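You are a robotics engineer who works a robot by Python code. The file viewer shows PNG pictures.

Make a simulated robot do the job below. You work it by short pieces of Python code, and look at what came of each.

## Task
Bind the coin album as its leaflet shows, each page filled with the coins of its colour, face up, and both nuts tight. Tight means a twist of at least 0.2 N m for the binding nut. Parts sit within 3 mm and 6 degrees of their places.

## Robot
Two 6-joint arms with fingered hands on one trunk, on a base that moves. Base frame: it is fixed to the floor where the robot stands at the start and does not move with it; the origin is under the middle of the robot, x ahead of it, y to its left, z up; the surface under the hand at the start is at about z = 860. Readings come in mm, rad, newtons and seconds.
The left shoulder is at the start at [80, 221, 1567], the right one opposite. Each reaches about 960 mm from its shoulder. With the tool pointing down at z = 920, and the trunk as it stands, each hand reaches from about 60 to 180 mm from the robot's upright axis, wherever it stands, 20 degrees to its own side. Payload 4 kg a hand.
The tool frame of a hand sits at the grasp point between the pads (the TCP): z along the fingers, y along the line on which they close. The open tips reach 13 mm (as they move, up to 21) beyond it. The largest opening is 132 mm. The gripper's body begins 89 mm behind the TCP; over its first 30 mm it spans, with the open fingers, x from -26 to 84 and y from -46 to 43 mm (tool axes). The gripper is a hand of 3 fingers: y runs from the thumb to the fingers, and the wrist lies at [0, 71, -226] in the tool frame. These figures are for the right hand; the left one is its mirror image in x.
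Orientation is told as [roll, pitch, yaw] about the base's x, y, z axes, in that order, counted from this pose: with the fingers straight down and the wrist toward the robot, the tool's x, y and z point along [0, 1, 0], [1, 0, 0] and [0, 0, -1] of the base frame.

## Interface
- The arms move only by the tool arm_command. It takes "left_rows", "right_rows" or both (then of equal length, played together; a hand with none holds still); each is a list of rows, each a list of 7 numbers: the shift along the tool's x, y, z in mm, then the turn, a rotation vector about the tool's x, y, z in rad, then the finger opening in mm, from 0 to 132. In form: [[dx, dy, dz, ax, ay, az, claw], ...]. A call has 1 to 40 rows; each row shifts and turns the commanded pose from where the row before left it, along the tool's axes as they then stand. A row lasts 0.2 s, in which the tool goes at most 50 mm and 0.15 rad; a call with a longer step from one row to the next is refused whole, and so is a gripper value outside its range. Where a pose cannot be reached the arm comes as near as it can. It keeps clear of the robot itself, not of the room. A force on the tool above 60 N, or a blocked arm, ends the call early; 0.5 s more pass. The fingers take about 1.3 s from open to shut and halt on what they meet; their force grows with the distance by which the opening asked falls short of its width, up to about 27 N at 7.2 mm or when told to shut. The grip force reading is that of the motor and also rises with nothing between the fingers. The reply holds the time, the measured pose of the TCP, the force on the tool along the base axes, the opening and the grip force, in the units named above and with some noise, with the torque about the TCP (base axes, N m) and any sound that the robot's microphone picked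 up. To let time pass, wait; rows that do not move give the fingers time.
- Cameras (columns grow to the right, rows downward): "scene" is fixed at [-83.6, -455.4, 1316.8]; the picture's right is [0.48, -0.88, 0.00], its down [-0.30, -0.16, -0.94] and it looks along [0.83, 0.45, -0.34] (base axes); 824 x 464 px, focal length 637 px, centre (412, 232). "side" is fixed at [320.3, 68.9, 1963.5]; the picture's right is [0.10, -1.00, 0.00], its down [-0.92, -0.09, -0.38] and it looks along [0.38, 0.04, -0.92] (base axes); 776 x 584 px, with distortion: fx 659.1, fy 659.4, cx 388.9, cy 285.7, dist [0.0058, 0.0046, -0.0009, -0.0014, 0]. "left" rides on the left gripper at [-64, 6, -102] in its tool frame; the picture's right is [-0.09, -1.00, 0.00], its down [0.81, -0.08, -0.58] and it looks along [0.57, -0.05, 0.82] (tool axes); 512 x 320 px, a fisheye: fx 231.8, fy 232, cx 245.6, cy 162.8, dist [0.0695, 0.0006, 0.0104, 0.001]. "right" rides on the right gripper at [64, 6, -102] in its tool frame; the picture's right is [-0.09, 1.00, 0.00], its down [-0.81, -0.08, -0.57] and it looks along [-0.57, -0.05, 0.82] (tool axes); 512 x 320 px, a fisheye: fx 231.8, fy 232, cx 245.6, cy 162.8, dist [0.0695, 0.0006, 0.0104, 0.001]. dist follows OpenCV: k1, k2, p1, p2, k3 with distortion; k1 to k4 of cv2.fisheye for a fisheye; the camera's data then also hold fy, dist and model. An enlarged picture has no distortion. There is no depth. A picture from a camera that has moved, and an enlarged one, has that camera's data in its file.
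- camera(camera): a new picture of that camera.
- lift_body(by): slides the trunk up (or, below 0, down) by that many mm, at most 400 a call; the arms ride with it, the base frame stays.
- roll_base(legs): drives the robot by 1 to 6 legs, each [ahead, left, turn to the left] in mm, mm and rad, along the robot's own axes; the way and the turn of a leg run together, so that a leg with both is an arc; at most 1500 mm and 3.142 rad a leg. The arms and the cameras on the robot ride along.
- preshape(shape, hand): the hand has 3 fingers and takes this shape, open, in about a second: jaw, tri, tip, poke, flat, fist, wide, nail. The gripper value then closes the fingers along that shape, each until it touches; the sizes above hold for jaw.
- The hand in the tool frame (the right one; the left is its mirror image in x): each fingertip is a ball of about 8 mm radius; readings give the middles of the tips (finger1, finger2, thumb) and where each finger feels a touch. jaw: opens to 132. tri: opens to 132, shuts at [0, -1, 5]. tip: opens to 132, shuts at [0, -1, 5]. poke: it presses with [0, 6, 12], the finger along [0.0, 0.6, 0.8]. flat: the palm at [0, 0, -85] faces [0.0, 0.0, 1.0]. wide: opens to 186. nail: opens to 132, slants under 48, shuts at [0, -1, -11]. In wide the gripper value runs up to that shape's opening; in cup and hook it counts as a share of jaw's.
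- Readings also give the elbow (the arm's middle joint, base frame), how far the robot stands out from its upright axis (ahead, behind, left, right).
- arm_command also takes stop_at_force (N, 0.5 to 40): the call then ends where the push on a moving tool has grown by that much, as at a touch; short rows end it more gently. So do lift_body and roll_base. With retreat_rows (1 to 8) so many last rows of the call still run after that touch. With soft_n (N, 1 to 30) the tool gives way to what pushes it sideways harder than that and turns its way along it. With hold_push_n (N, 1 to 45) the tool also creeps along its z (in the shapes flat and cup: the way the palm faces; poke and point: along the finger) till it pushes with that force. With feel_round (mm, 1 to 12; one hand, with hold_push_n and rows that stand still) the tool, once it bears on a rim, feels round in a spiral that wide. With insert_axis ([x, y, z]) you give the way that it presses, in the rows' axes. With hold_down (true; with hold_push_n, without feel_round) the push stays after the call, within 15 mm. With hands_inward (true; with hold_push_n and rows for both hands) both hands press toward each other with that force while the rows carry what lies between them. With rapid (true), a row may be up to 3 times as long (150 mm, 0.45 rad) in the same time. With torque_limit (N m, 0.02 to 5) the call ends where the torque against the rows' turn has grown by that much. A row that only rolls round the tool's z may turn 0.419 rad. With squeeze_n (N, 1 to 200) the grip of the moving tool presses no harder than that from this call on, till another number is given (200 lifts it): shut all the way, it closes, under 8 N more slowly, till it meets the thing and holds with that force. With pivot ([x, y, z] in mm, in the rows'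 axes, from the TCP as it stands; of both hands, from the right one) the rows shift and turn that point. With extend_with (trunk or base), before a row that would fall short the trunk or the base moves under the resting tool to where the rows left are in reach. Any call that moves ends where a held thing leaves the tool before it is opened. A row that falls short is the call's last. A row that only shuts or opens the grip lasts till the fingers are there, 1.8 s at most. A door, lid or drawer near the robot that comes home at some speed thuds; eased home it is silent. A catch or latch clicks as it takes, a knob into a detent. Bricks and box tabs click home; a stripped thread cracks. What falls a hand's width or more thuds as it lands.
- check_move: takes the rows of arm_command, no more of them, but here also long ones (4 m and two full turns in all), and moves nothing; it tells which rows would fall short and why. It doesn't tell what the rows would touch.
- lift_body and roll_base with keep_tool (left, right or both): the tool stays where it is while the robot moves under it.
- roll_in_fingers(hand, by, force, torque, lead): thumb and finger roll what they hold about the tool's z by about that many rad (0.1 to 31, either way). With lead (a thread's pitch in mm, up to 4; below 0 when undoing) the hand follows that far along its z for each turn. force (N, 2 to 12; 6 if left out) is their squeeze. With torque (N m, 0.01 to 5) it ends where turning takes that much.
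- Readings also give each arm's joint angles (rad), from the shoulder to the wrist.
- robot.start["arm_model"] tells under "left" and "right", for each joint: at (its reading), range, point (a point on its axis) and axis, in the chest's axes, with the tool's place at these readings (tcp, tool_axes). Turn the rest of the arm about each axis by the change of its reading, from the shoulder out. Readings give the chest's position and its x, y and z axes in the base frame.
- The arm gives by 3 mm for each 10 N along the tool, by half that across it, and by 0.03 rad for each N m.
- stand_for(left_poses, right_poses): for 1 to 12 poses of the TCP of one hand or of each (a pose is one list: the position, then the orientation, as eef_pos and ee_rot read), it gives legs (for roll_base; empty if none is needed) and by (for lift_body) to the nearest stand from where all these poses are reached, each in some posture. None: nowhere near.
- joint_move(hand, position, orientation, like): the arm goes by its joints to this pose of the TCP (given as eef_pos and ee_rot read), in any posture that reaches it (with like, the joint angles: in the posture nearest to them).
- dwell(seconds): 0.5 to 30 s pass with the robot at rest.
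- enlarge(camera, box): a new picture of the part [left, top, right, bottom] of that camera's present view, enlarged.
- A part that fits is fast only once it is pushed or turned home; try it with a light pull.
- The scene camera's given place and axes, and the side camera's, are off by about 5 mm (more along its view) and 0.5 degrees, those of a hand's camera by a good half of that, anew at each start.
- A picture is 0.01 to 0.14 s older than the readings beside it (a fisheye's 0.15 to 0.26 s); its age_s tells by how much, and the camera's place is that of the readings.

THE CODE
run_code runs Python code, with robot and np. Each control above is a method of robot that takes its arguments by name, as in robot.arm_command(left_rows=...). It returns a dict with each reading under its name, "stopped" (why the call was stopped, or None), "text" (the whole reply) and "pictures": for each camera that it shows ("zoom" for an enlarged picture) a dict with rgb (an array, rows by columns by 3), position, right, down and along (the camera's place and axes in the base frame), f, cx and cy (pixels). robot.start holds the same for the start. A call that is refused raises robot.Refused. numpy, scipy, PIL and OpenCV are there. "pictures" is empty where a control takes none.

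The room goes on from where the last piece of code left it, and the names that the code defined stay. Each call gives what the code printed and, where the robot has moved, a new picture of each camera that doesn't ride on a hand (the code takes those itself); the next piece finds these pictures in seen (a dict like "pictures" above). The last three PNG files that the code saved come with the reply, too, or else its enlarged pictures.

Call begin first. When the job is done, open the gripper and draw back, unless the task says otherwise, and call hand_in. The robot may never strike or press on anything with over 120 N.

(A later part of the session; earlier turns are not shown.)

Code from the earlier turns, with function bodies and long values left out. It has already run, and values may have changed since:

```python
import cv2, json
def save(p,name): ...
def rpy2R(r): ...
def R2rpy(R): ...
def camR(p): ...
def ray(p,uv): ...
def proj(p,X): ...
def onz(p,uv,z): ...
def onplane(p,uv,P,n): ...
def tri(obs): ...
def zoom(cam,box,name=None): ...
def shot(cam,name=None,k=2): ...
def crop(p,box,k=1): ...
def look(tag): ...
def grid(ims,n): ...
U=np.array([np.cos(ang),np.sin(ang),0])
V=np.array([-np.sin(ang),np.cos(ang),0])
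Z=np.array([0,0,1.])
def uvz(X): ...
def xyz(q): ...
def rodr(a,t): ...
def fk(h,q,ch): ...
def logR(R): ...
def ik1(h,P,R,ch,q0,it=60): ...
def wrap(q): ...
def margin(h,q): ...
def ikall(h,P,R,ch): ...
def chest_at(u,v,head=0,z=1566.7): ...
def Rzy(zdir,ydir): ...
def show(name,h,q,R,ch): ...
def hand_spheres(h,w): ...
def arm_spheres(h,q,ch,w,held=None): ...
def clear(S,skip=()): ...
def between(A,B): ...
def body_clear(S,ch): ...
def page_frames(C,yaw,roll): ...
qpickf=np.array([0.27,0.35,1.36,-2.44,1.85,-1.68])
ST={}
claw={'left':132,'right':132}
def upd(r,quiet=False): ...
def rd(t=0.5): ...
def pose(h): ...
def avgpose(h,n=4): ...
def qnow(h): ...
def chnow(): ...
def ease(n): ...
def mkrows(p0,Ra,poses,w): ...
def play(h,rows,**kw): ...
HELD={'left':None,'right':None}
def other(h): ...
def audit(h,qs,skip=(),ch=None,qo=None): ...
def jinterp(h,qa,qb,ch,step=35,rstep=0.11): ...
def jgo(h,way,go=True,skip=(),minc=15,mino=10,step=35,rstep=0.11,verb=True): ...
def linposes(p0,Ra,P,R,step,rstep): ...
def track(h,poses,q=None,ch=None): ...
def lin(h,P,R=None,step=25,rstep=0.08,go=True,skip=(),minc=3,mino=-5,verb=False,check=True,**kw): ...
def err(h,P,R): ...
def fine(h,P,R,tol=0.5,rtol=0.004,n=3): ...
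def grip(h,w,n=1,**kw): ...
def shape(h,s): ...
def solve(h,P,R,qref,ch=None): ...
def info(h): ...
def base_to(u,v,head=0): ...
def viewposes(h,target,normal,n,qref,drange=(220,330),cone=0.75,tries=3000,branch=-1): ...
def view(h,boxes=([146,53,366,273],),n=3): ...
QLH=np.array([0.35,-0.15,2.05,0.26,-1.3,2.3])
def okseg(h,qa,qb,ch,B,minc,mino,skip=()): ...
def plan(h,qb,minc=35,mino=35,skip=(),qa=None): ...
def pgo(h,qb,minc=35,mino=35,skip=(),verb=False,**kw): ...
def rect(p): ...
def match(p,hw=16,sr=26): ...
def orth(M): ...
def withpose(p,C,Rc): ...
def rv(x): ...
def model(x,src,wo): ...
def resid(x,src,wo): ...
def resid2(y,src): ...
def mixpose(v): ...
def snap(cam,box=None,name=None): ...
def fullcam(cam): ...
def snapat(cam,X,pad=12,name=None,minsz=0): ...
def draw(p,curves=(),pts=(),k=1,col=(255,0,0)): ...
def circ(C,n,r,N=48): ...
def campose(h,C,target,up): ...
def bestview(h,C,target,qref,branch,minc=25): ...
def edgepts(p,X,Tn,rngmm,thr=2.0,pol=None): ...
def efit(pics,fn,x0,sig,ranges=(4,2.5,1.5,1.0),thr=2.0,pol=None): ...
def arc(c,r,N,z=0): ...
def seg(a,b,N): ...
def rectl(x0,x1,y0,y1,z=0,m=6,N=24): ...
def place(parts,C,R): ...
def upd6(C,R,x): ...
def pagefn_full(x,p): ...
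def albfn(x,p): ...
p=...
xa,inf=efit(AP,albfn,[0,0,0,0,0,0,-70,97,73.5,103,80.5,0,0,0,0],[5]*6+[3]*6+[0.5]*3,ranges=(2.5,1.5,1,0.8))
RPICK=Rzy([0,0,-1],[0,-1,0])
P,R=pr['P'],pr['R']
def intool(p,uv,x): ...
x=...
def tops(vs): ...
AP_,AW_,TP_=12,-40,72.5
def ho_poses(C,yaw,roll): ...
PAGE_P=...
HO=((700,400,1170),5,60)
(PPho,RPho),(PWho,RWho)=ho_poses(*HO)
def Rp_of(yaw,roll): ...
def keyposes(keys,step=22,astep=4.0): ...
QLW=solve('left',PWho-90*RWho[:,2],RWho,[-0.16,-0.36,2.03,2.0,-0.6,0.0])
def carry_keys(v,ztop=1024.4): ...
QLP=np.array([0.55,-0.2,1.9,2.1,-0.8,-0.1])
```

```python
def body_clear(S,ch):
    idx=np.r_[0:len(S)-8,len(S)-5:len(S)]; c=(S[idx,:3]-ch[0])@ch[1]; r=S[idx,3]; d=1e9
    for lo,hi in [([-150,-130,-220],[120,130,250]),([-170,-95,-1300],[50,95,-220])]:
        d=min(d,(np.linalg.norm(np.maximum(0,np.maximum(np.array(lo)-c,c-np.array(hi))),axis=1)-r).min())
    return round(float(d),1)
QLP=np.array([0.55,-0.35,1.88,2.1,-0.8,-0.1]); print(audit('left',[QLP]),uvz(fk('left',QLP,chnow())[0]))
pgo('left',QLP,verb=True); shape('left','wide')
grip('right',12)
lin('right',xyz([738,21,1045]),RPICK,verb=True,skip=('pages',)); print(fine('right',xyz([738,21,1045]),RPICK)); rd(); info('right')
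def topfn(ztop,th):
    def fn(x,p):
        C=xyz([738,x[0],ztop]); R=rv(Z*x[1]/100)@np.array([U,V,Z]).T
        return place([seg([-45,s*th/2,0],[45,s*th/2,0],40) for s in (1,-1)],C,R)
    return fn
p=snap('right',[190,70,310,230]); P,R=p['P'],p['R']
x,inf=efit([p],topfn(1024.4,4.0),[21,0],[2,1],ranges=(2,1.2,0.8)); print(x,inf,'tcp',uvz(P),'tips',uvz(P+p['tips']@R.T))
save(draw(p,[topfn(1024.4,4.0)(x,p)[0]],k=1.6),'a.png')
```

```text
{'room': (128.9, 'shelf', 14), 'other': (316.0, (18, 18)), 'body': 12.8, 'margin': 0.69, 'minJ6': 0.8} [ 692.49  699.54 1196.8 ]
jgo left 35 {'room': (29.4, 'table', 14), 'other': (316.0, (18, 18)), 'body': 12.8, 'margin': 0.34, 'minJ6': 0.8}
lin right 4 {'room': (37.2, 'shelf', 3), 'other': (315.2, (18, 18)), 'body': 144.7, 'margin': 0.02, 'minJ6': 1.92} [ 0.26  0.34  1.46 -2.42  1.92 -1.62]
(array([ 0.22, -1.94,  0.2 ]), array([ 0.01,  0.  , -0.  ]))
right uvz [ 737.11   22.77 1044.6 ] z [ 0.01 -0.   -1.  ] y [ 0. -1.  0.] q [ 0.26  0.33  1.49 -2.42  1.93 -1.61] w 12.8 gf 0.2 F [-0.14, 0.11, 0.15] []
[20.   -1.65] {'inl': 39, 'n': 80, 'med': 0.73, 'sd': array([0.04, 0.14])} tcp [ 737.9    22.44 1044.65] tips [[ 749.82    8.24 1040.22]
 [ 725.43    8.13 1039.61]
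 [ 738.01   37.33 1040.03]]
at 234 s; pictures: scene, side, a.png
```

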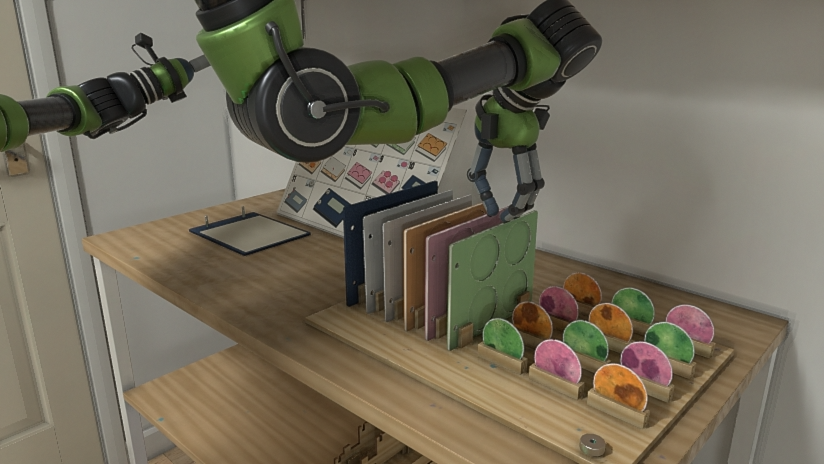

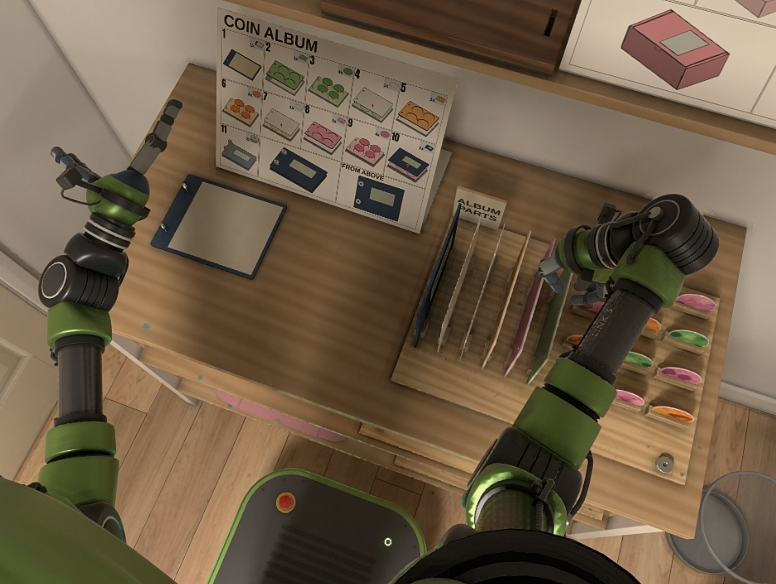

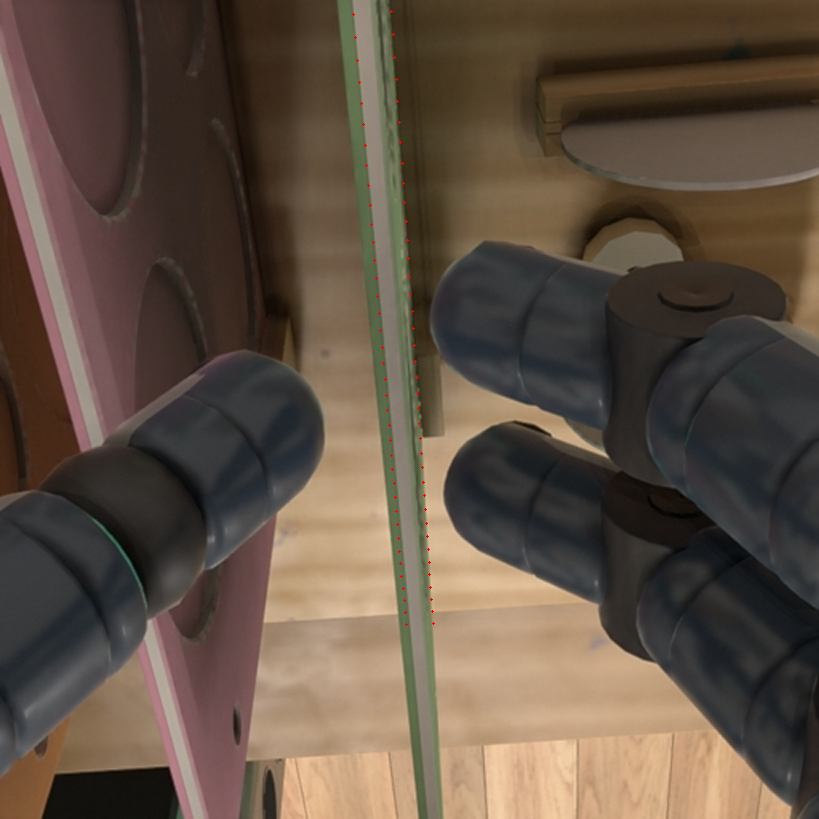

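```python
def edgepos():
    p=snap('right',[190,70,310,230]); g=cv2.GaussianBlur(p['rgb'].astype(float),(0,0),1)
    row=g[195:205,200:290].mean(0); w=np.clip(row[:,2]-row[:,2].max()*0.8,0,None); c=200+(w*np.arange(90)).sum()/w.sum()
    return c*145/p['f'],p
def step(h,d,dr=(0,0,0),n=1,**kw):
    P,R=pose(h); return play(h,[[*map(float,R.T@np.array(d)/n),*map(float,R.T@np.array(dr)/n),claw[h]]]*n,**kw)
e0,_=edgepos(); cum=0
for d in [-1,-1,-1,-1,1,1,1,1,-0.5,-0.5,-0.5,-0.5]:
    step('right',V*d); a=uvz(pose('right')[0]); rd(); e,p=edgepos(); cum+=d
    print(cum,'img',round(e-e0,2),'read',a,uvz(pose('right')[0]),'mix',uvz(p['P']),np.array(ST['right_ee_rot'])*1000)
```

```text
-1 img -0.84 read [ 738.16   21.08 1045.4 ] [ 737.82   21.2  1045.5 ] mix [ 738.16   20.82 1044.99] [    5.    -2. -1820.]
-2 img -1.86 read [ 738.21   20.89 1046.1 ] [ 737.97   20.62 1046.3 ] mix [ 738.08   20.35 1046.24] [    5.    -2. -1820.]
-3 img -2.84 read [ 738.73   19.68 1045.  ] [ 738.46   19.5  1045.2 ] mix [ 738.43   19.81 1045.85] [    5.    -2. -1820.]
-4 img -3.91 read [ 737.64   18.26 1045.4 ] [ 737.67   18.17 1045.5 ] mix [ 738.55   18.43 1045.56] [    5.    -2. -1820.]
-3 img -3.82 read [ 737.67   18.17 1045.5 ] [ 737.67   18.17 1045.4 ] mix [ 738.53   18.48 1045.51] [    5.    -2. -1820.]
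-2 img -2.26 read [ 737.71   19.62 1046.2 ] [ 737.69   19.72 1046.2 ] mix [ 737.78   19.77 1045.66] [    5.    -2. -1820.]
-1 img -0.93 read [ 737.64   19.91 1046.4 ] [ 737.59   20.11 1046.4 ] mix [ 737.57   20.08 1046.19] [    5.    -2. -1820.]
0 img -0.42 read [ 737.75   20.66 1045.4 ] [ 737.83   20.79 1045.5 ] mix [ 738.3    21.03 1045.31] [    5.    -2. -1820.]
-0.5 img -0.45 read [ 737.83   20.79 1045.5 ] [ 737.83   20.79 1045.5 ] mix [ 738.25   21.02 1045.31] [    5.    -2. -1820.]
-1.0 img -0.62 read [ 737.56   20.62 1045.7 ] [ 737.46   20.59 1045.7 ] mix [ 737.93   20.84 1045.47] [    5.    -2. -1820.]
-1.5 img -1.49 read [ 738.63   20.47 1045.5 ] [ 738.58   20.26 1045.1 ] mix [ 738.39   20.66 1044.84] [    5.    -2. -1820.]
-2.0 img -1.8 read [ 736.91   20.35 1042.8 ] [ 736.81   20.32 1042.7 ] mix [ 737.41   20.63 1043.49] [    5.    -2. -1820.]
at 245 s; pictures: scene, side, 277_zoom.png, 280_zoom.png, 283_zoom.png
```

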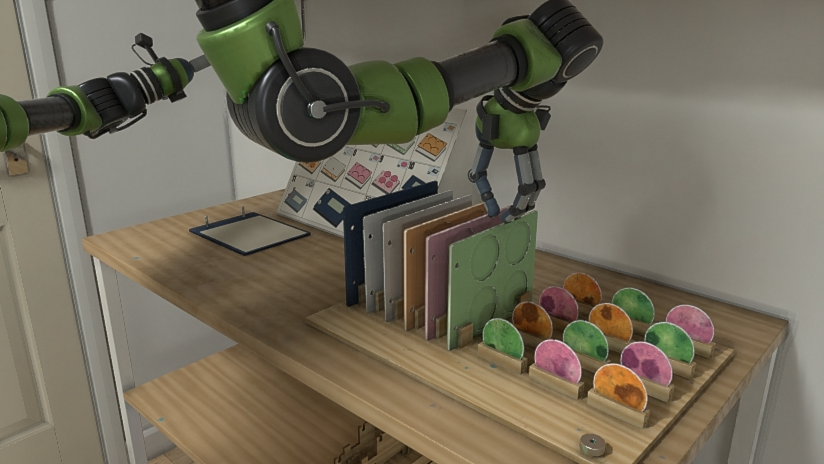

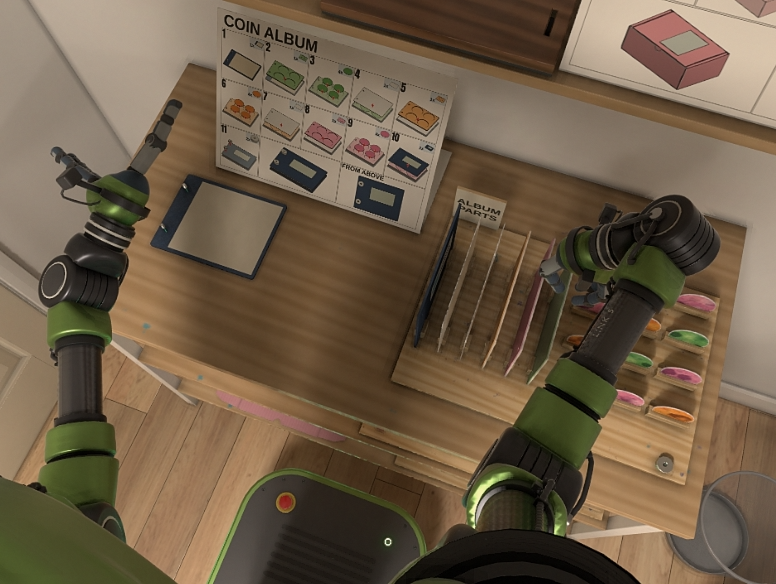

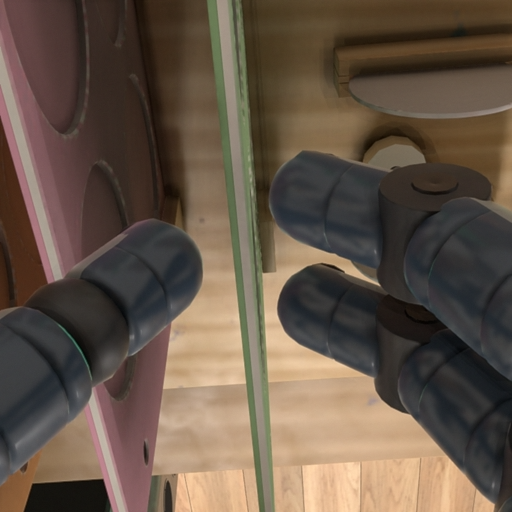

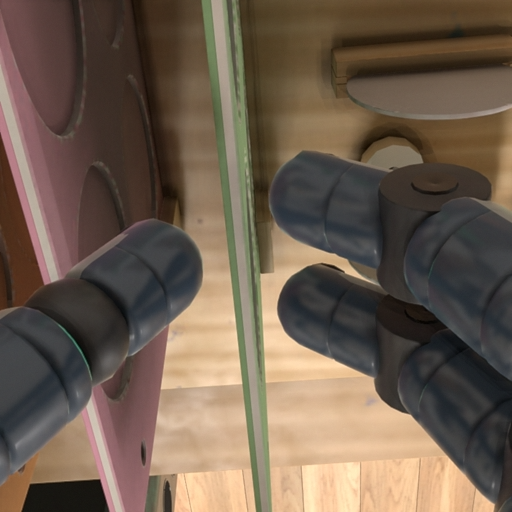

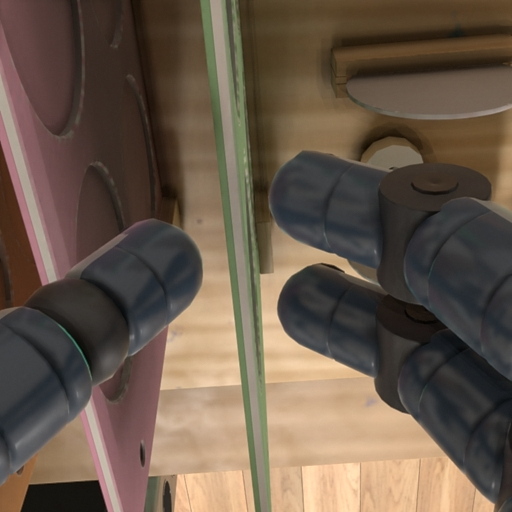

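```python
P,R=pose('right')
r=step('right',Z*(1019.0-P[2]),n=5,stop_at_force=4); rd(); info('right')
p1=snap('right',[170,70,330,230])
r=grip('right',0,n=3,squeeze_n=200); print(r['text'])
p2=snap('right',[170,70,330,230])
save(np.hstack([p1['rgb'],p2['rgb']]),'a.png')
```

```text
right uvz [ 735.62   19.71 1020.1 ] z [ 0.01 -0.   -1.  ] y [ 0. -1.  0.] q [ 0.26  0.32  1.44 -2.44  1.88 -1.66] w 12.8 gf 0.0 F [0.18, 0.15, 0.29] []
t: 248.9
left_eef_pos: [847.9, 504.6, 1194.3]
left_ee_rot: [-1.643, 0.444, 1.774]
left_contact_force: [-0.4, 0.8, 0.1]
left_mean force: [0.02, -0.02, 0.05]
left_wrist_torque: [-0.02, 0.03, -0.01]
left_width: 184.6
left_gripper_force: 0.1
left_shape: wide
left_fingertips: [[-12.5, 103.1, -12.9], [11.8, 102.6, -12.8], [-0.2, -101.5, -12.7]]
left_joint angles: [0.55, -0.349, 0.0, 1.881, 2.087, -0.801, -0.093]
left_elbow: [291.9, 413.6, 1201.9]
right_eef_pos: [717.5, -163.7, 1020.3]
right_ee_rot: [-0.006, 0.001, -1.821]
right_contact_force: [0.5, -0.1, -0.3]
right_mean force: [-0.18, -0.03, 0.24]
right_wrist_torque: [-0.07, -0.02, -0.01]
right_width: 0.2
right_gripper_force: 26.9
right_shape: jaw
right_fingertips: [[11.8, 8.5, 5.2], [-11.6, 6.5, 5.0], [-0.4, -7.3, 3.4]]
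right_touch: [[12.0, 2.5, 4.6], [-11.5, 2.2, 4.9], [-0.9, -2.6, 2.8]]
right_joint angles: [0.262, 0.325, 0.0, 1.424, -2.431, 1.88, -1.658]
right_elbow: [401.7, -60.8, 1223.6]
right joints allow a turn about the tool's z of: [1.222, -0.175]
trunk travel left (down, up): [-820.0, 20.0]
robot x, y, heading: [241.3, 247.7, -0.253]
stands out: [652.0, 290.0, 493.0, 409.0]
chest position: [247.4, 247.7, 1567.0]
chest axes: [[0.9679, -0.2514, -0.0018], [0.2514, 0.9679, 0.0002], [0.0017, -0.0007, 1.0]]
at 249 s; pictures: scene, side, a.png
```

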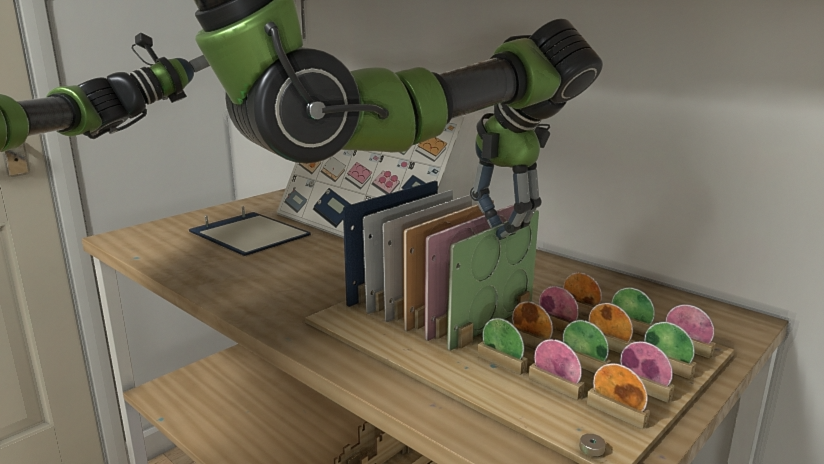

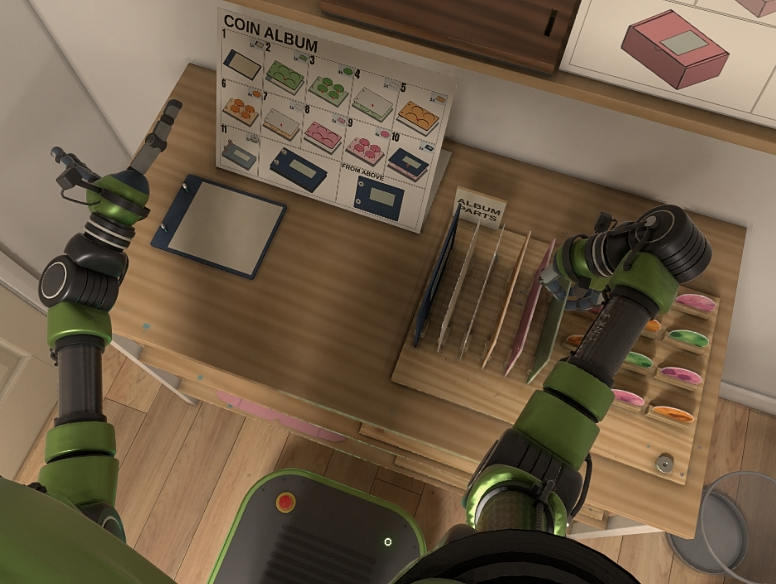

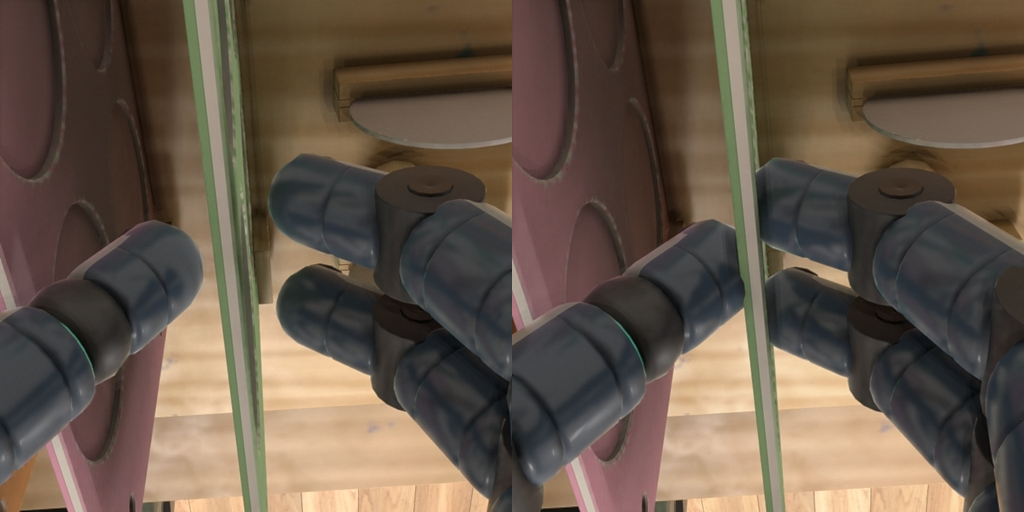

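```python
step('right',Z*48,n=8,stop_at_force=8); rd(1.0); info('right'); print(ST['right_touch'],ST['right_wrist_torque'])
def pageparts(kind,hole=True):
    if kind=='page': return rectl(-100,100,-77.5,77.5,N=30)+[arc((-88,s*45),3.7,16) for s in (1,-1)]+[arc((a,s*38),32.6,48) for a in (-27,51) for s in (1,-1)]
    if kind=='sheet': return rectl(-100,100,-77.5,77.5,N=40)+[arc((-88,s*45),3.7,20) for s in (1,-1)]
def fitplate(pics,kind,C0,R0_,sig=(4,4,4,3,3,3),ranges=(4,2.5,1.5,1.0),thr=2.0):
    parts=pageparts(kind)
    fn=lambda x,p: place(parts,*upd6(C0,R0_,x))
    x,inf=efit(pics,fn,np.zeros(6),sig,ranges,thr); C,R=upd6(C0,R0_,x); return C,R,x,inf
def plate_inP(P,R,th=4.0): return P+R@np.array([-AP_,th/2,TP_]),np.array([R[:,0],-R[:,2],R[:,1]]).T
def platecurves(kind,C,R): return [place(pageparts(kind),C,R)[0]]
def platebox(C,R,m=10): return np.array([C+R@np.array([a,t,0]) for a in (-100-m,100+m) for t in (-78-m,78+m)])
C0,R0p=plate_inP(*pose('right'))
pa=snapat('scene',platebox(C0,R0p),3); pb=snap('right',[170,0,330,320])
save(draw(pa,platecurves('page',C0,R0p),k=1.5),'a.png'); save(draw(pb,platecurves('page',C0,R0p),k=1.5),'b.png')
```

```text
right uvz [ 737.66   19.4  1069.1 ] z [-0.  0. -1.] y [-0. -1. -0.] q [ 0.26  0.34  1.54 -2.4   1.98 -1.56] w 0.2 gf 27.2 F [0.24, -0.15, -0.59] [('right_touch', [[11.6, 2.0, 3.8], [-11.1, 2.2, 5.0], [0.6, -2.6, 4.3]])]
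[[11.6, 2.0, 3.8], [-11.1, 2.2, 5.0], [0.6, -2.6, 4.3]] [-0.02, 0.0, -0.02]
at 252 s; pictures: scene, side, a.png, b.png
```

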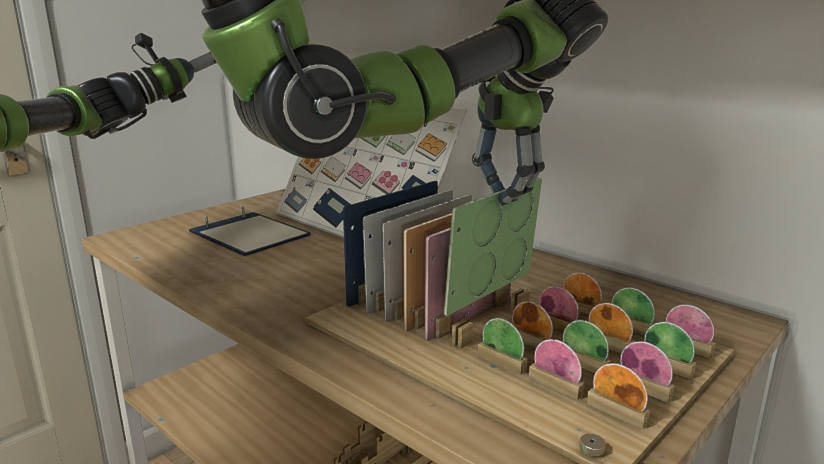

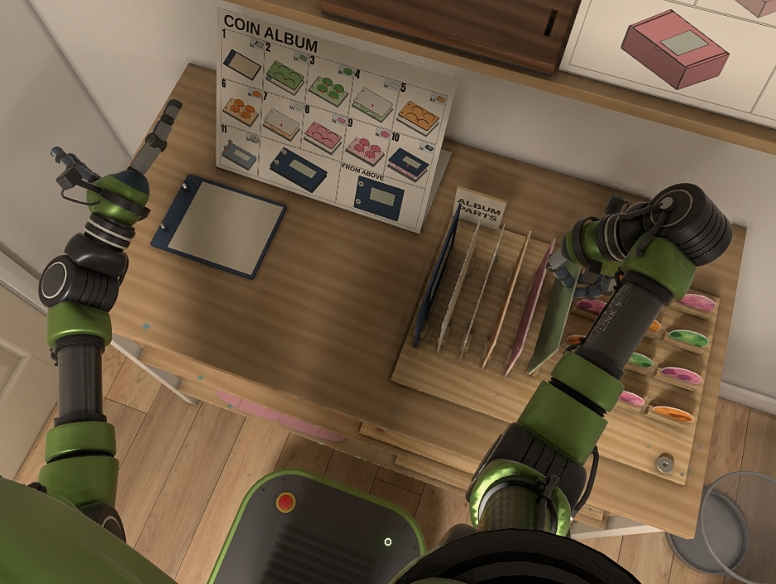

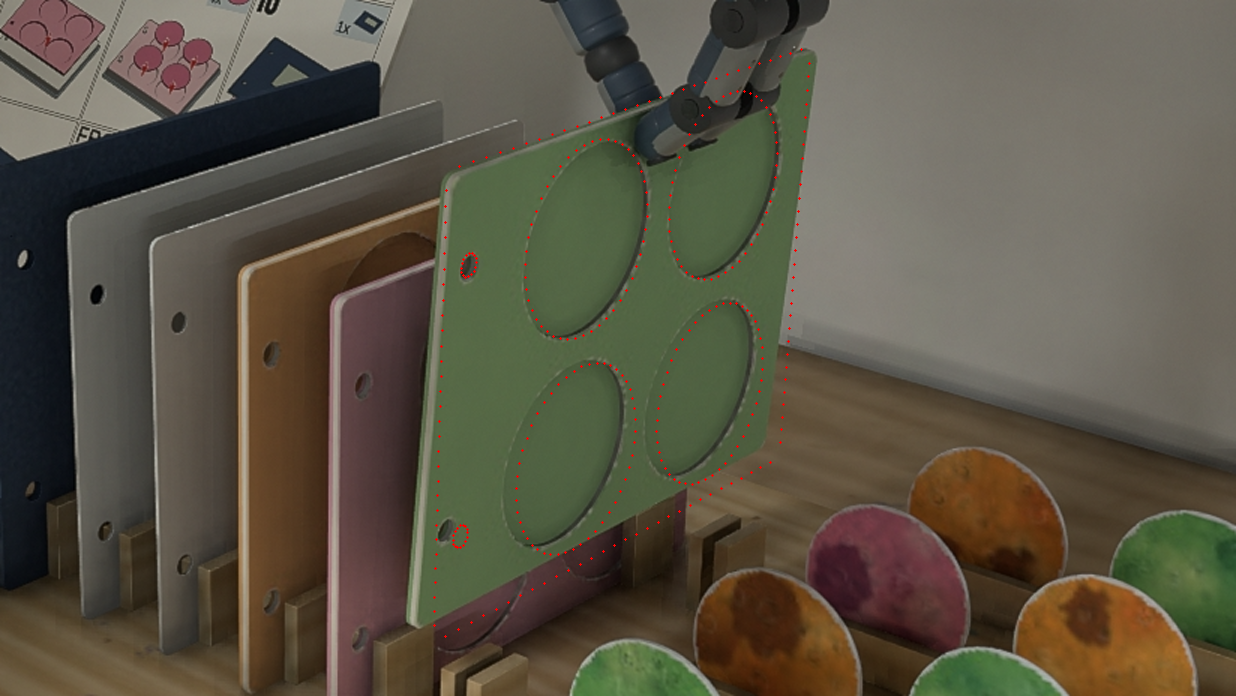

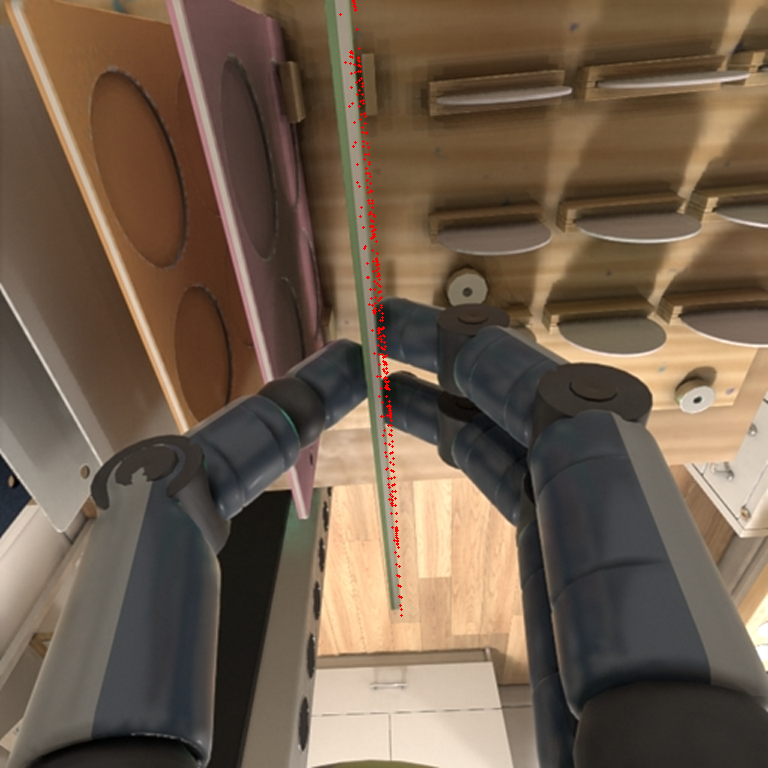

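```python
def carry(v,ztop=1024.4):
    HELD['right']=PAGE_P
    ks=carry_keys(v,ztop); p0,Ra=pose('right'); ks[0]=(*uvz(p0),-90,0)
    ps=keyposes(ks,step=18,astep=3.5); qs=track('right',ps); n0=len(keyposes(ks[:3],step=18,astep=3.5))
    a,b=audit('right',qs[:n0],skip=('pages',)),audit('right',qs[n0:]); print(a,b)
    assert a['room'][0]>15 and b['room'][0]>12 and b['other'][0]>30
    rows=mkrows(p0,Ra,ps,0); r=play('right',rows[:n0])
    if not r['stopped']: r=play('right',rows[n0:])
    rd(); info('right'); return r
carry(21); print(err('right',PPho,RPho))
QLW=solve('left',PWho-80*RWho[:,2],RWho,QLW)
print(plan('left',QLW,mino=25))
```

```text
{'room': (28.7, 'coins', 43), 'other': (311.1, (44, 18)), 'body': 132.0, 'margin': 0.03, 'minJ6': 1.89} {'room': (19.4, 'pages', 24), 'other': (83.0, (24, 16)), 'body': 68.6, 'margin': 0.04, 'minJ6': 1.0}
right uvz [ 692.18  332.26 1195.3 ] z [ 0.07  0.86 -0.5 ] y [-1.    0.08 -0.  ] q [-0.18 -0.02  2.05 -2.54  1.    0.63] w 0.3 gf 26.9 F [0.02, -0.12, -0.58] [('right_touch', [[12.4, 2.3, 4.1], [-11.3, 1.8, 3.8], [-0.3, -2.1, 3.7]])]
(array([ 1.58, -1.21,  0.56]), array([ 0.01, -0.  , -0.01]))
[array([ 0.28, -0.28,  2.18,  2.33, -0.63, -0.09]), array([-0.09, -0.62,  2.09,  2.19, -0.74, -0.13])]
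at 268 s; pictures: scene, side
```

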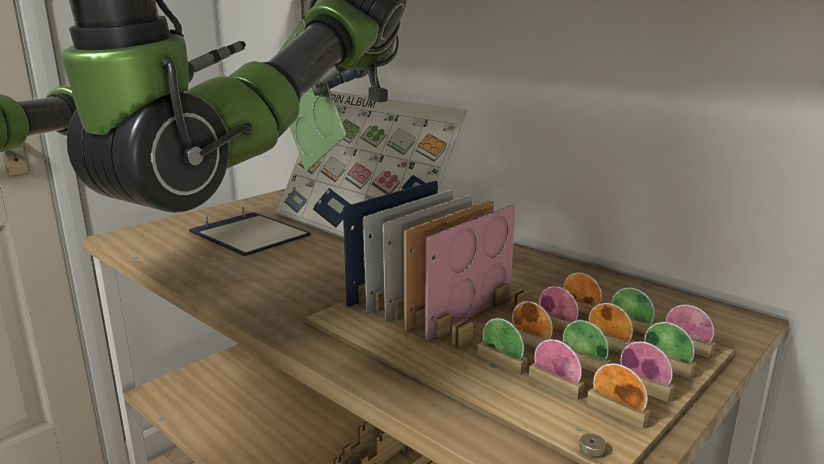

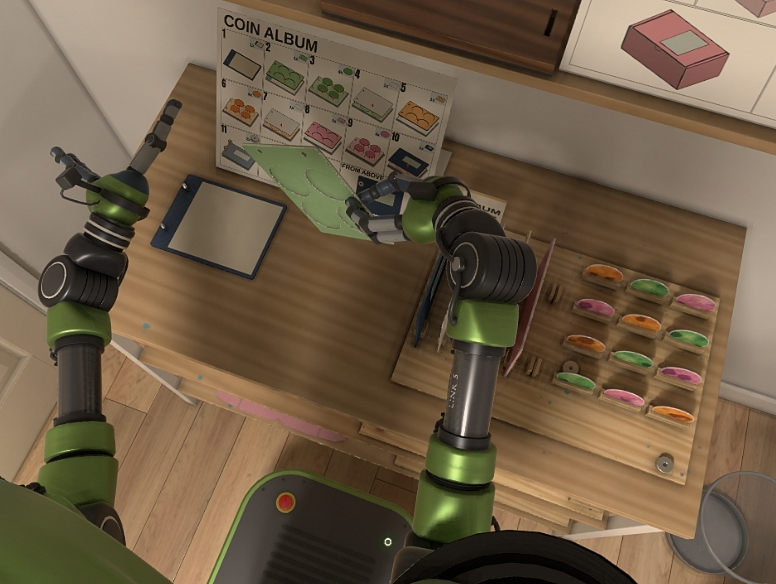

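```python
pgo('left',QLW,mino=25,verb=True); rd(); info('left')
P,R=pose('right'); Rt=R@rv([-0.085,0,0]); 
for sg in (1,-1):
    Rt=R@rv([sg*0.085,0,0]); print(sg,(Rt[:,2]@R[:,1]))
Rt=R@rv([0.085,0,0])
C0,R0p=plate_inP(P+R[:,2]*4.5-Rt[:,2]*4.5,Rt); C0=C0+R0p[:,0]*1.5
pl=snap('left',[70,0,420,320]); pd_=snapat('side',platebox(C0,R0p),3)
C1,R1,x,inf=fitplate([pl,pd_],'page',C0,R0p,ranges=(6,4,2.5,1.5,1)); print(x,inf)
save(draw(pl,platecurves('page',C1,R1),k=1.7),'a.png'); save(draw(pd_,platecurves('page',C1,R1),k=1.3),'b.png')
print(uvz(C1),uvz(R1.T))
```

```text
jgo left 19 {'room': (95.4, 'shelf', 14), 'other': (25.7, (14, 18)), 'body': 16.1, 'margin': 0.38, 'minJ6': 0.63}
left uvz [ 626.94  425.85 1203.3 ] z [ 1.   -0.09 -0.  ] y [ 0.08  0.86 -0.5 ] q [-0.09 -0.62  2.09  2.2  -0.74 -0.13] w 184.6 gf 0.1 F [-0.02, 0.08, 0.33] []
1 -0.08489768280241597
-1 0.08489768280241608
[ 5.85 -1.39  1.25 -4.1  -0.95  3.63] {'inl': 519, 'n': 688, 'med': 0.45, 'sd': array([0.07, 0.08, 0.05, 0.06, 0.05, 0.08])}
[ 700.32  398.21 1162.13] [[-0.05 -0.53 -0.84]
 [-0.11 -0.84  0.53]
 [-0.99  0.12 -0.01]]
at 273 s; pictures: scene, side, a.png, b.png
```

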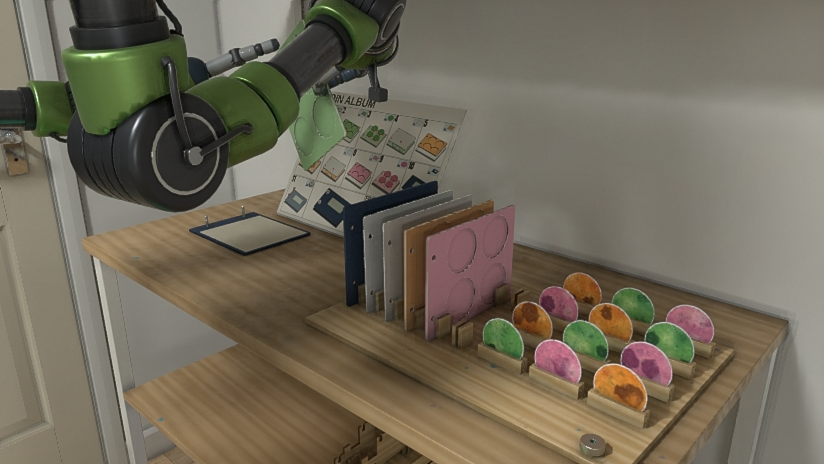

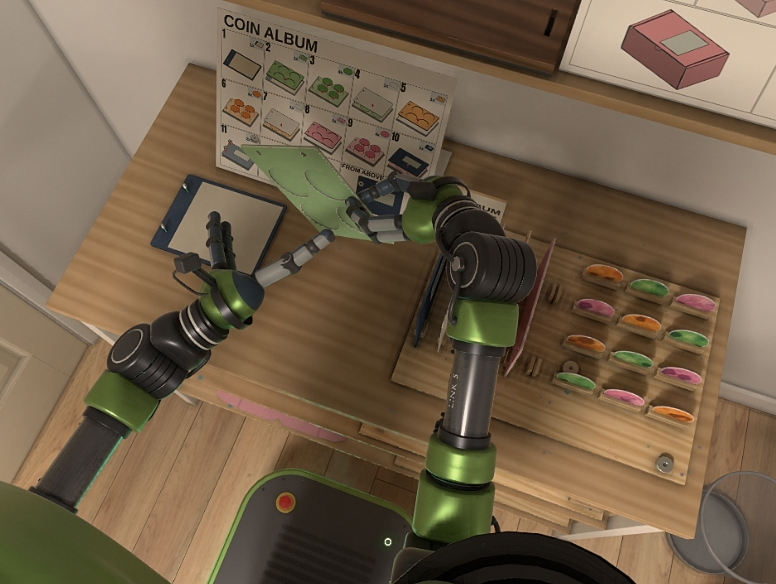

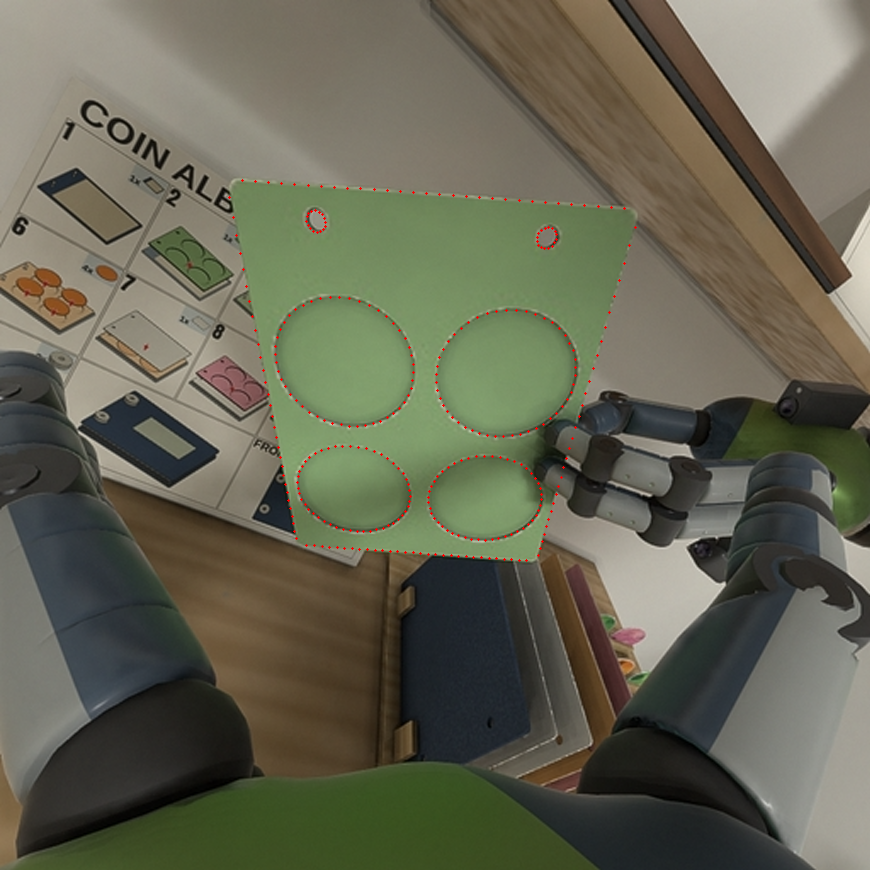

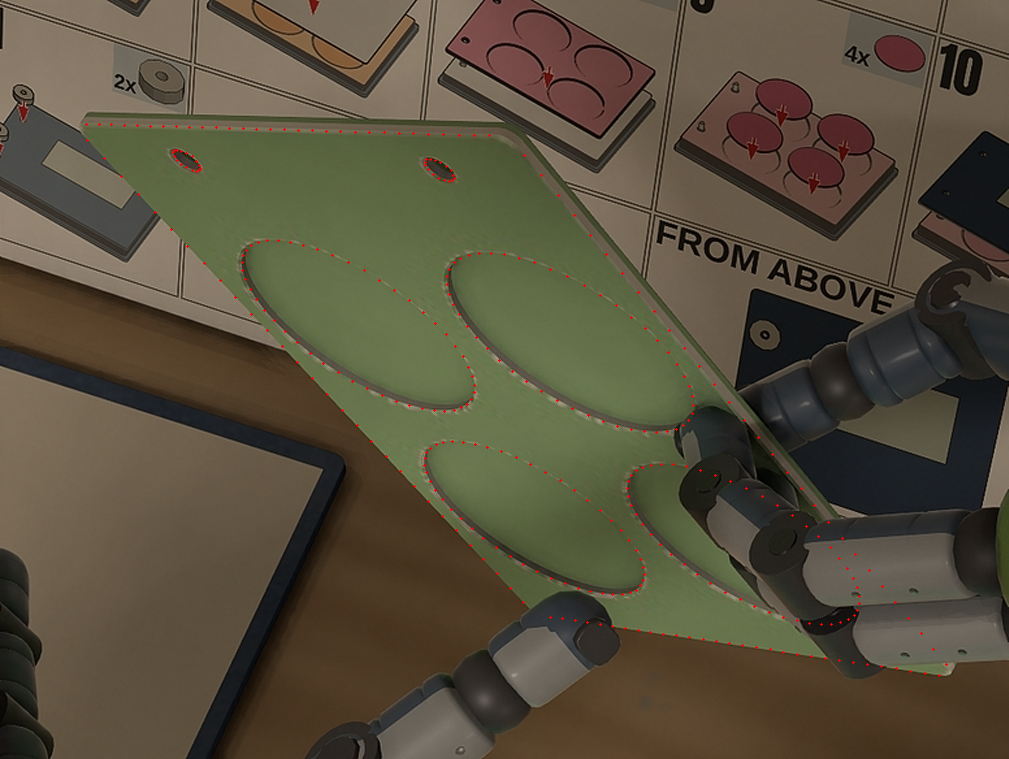

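```python
def W_for(C,R,aw=-38,dz=0.0):
    # tool pose that has the plate's top face at tool z=dz
    RW=np.array([R[:,0],-R[:,1],-R[:,2]]).T
    return C+R[:,0]*aw+R[:,2]*dz+RW[:,1]*0.4,RW
def rel(p,C,R):
    return p['R'].T@(C-p['P']),np.degrees(logR(p['R'].T@R@np.diag([1,-1,-1.])))
grip('left',174)
PW,RW=W_for(C1,R1)
lin('left',PW-30*RW[:,2],RW,verb=True,mino=-10)
r=lin('left',PW,RW,step=8,verb=True,mino=-10,stop_at_force=3); rd(); info('left'); info('right')
pl=snap('left',[40,0,450,320])
C2,R2,x,inf=fitplate([pl],'page',C1,R1,ranges=(4,2.5,1.5,1)); print(x,inf,rel(pl,C2,R2),pl['tips'])
tips=pl['P']+pl['tips']@pl['R'].T
save(draw(pl,platecurves('page',C2,R2),tips,k=1.7),'a.png'); snapat('side',platebox(C2,R2,30),3,'b.png')
```

```text
lin left 2 {'room': (183.3, 'shelf', 14), 'other': (14.8, (14, 11)), 'body': 68.4, 'margin': 0.54, 'minJ6': 0.77} [-0.05 -0.46  1.96  2.17 -0.8  -0.05]
lin left 5 {'room': (156.4, 'shelf', 14), 'other': (-2.2, (15, 29)), 'body': 67.9, 'margin': 0.61, 'minJ6': 0.78} [-0.06 -0.39  1.91  2.15 -0.78 -0.02]
left uvz [ 702.94  418.8  1194.3 ] z [ 0.99 -0.12  0.02] y [ 0.11  0.84 -0.53] q [-0.07 -0.4   1.92  2.16 -0.78 -0.04] w 173.8 gf 0.1 F [-0.2, -0.05, -0.09] []
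right uvz [ 692.35  332.41 1195.3 ] z [ 0.07  0.86 -0.5 ] y [-1.    0.08  0.  ] q [-0.18 -0.02  2.05 -2.54  1.    0.63] w 0.0 gf 27.1 F [-0.08, -0.08, -0.63] [('right_touch', [[11.9, 2.5, 3.7], [-11.3, 1.6, 4.7], [0.0, -1.4, 3.3]])]
[-0.89  1.08 -0.12 -0.23 -0.59  0.08] {'inl': 292, 'n': 344, 'med': 0.27, 'sd': array([0.08, 0.09, 0.09, 0.2 , 0.13, 0.11])} (array([37.3 , -0.7 , -1.06]), array([-0.21,  0.53, -0.1 ])) [[-11.6  95.4  -8.1]
 [ 12.4  95.2  -7.6]
 [ -0.6 -95.7  -9.9]]
at 277 s; pictures: scene, side, a.png, b.png
```

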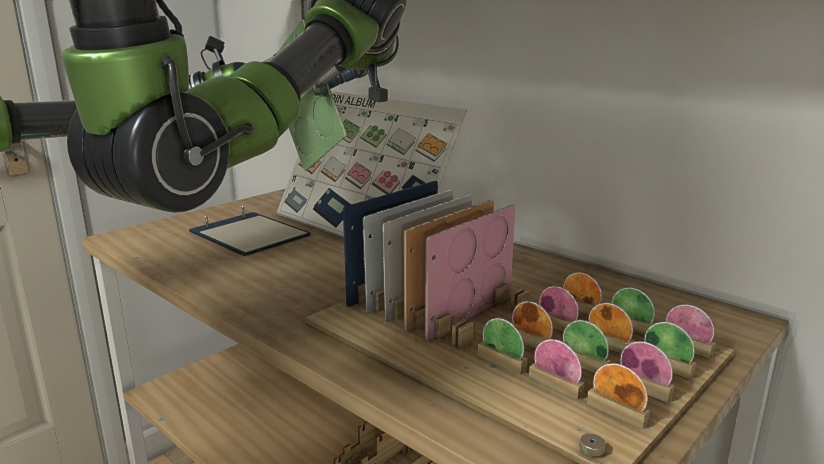

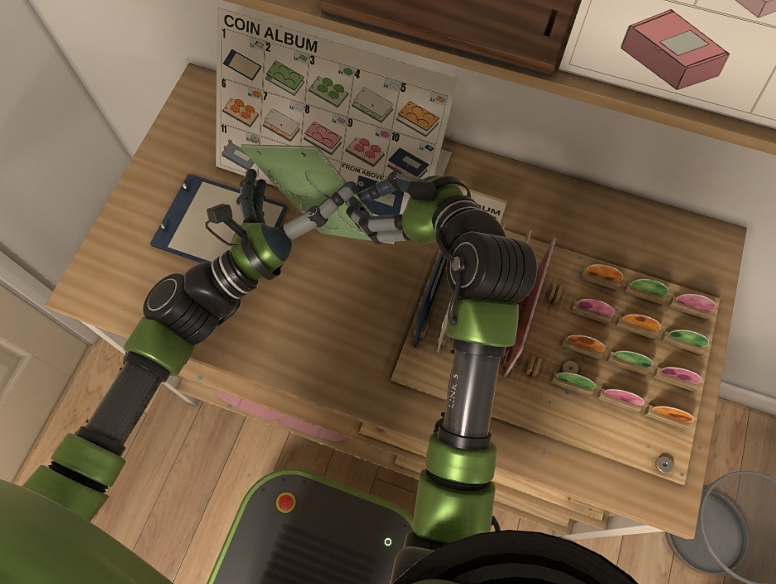

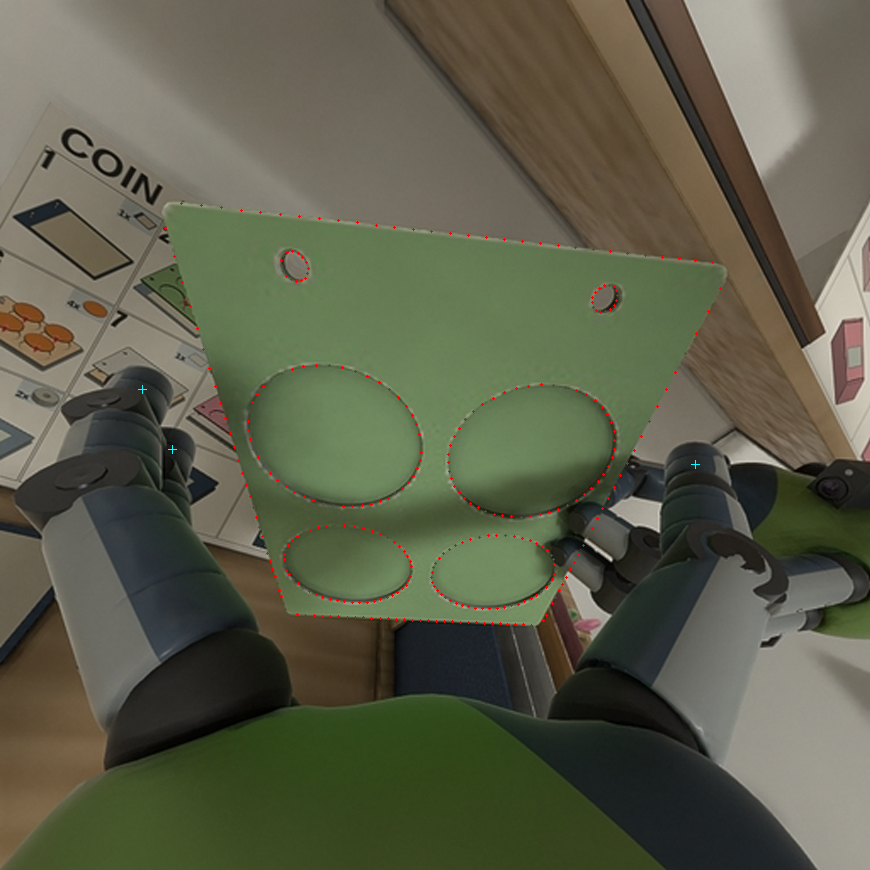

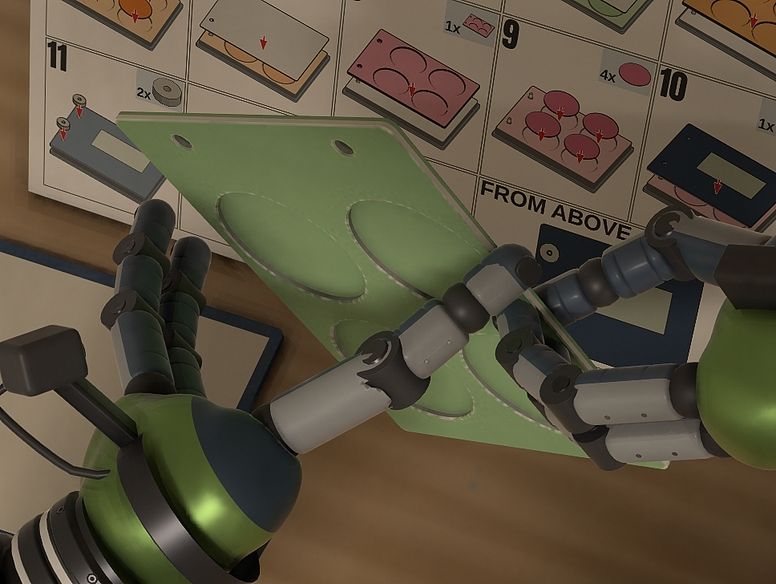

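```python
grip('left',162); r=grip('left',135,n=4,squeeze_n=18); rd(); info('left'); info('right'); print(ST['left_fingertips'],ST['left_wrist_torque'])
pl=snap('left',[40,0,450,320])
C3,R3,x,inf=fitplate([pl],'page',C2,R2,ranges=(4,2.5,1.5,1)); print(x,inf,rel(pl,C3,R3))
save(draw(pl,platecurves('page',C3,R3),pl['P']+pl['tips']@pl['R'].T,k=1.7),'a.png'); snapat('side',platebox(C2,R2,10),3,'b.png')
```

```text
STOPPED: stopped in row 4 (left hand): the held thing left the tool; the commanded pose is now the measured one
left uvz [ 700.7   420.29 1193.6 ] z [ 0.99 -0.13  0.02] y [ 0.12  0.83 -0.54] q [-0.05 -0.4   1.92  2.15 -0.81 -0.02] w 132.6 gf 0.0 F [-0.76, 5.12, -0.82] [('left_touch', [None, [15.9, 65.5, 17.4], [5.1, -76.0, 13.4]])]
right uvz [ 694.2   329.99 1193.7 ] z [ 0.08  0.86 -0.51] y [-1.    0.09  0.01] q [-0.18 -0.01  2.05 -2.56  1.01  0.65] w 0.0 gf 26.6 F [0.53, -5.24, 0.51] [('right_touch', [[12.3, 3.7, 4.3], [-11.4, -0.7, 3.0], [-0.4, -2.5, 4.9]])]
[[-11.8, 74.7, 4.4], [12.4, 59.1, 10.0], [0.3, -67.4, 7.1]] [0.04, -0.06, -0.04]
[ 0.05  2.43 -3.5  -4.56 -5.67 -1.78] {'inl': 135, 'n': 344, 'med': 0.7, 'sd': array([0.1 , 0.14, 0.17, 0.35, 0.3 , 0.16])} (array([37.36, -4.23,  5.07]), array([-3.27,  3.41,  1.2 ]))
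at 281 s; pictures: scene, side, a.png, b.png
```

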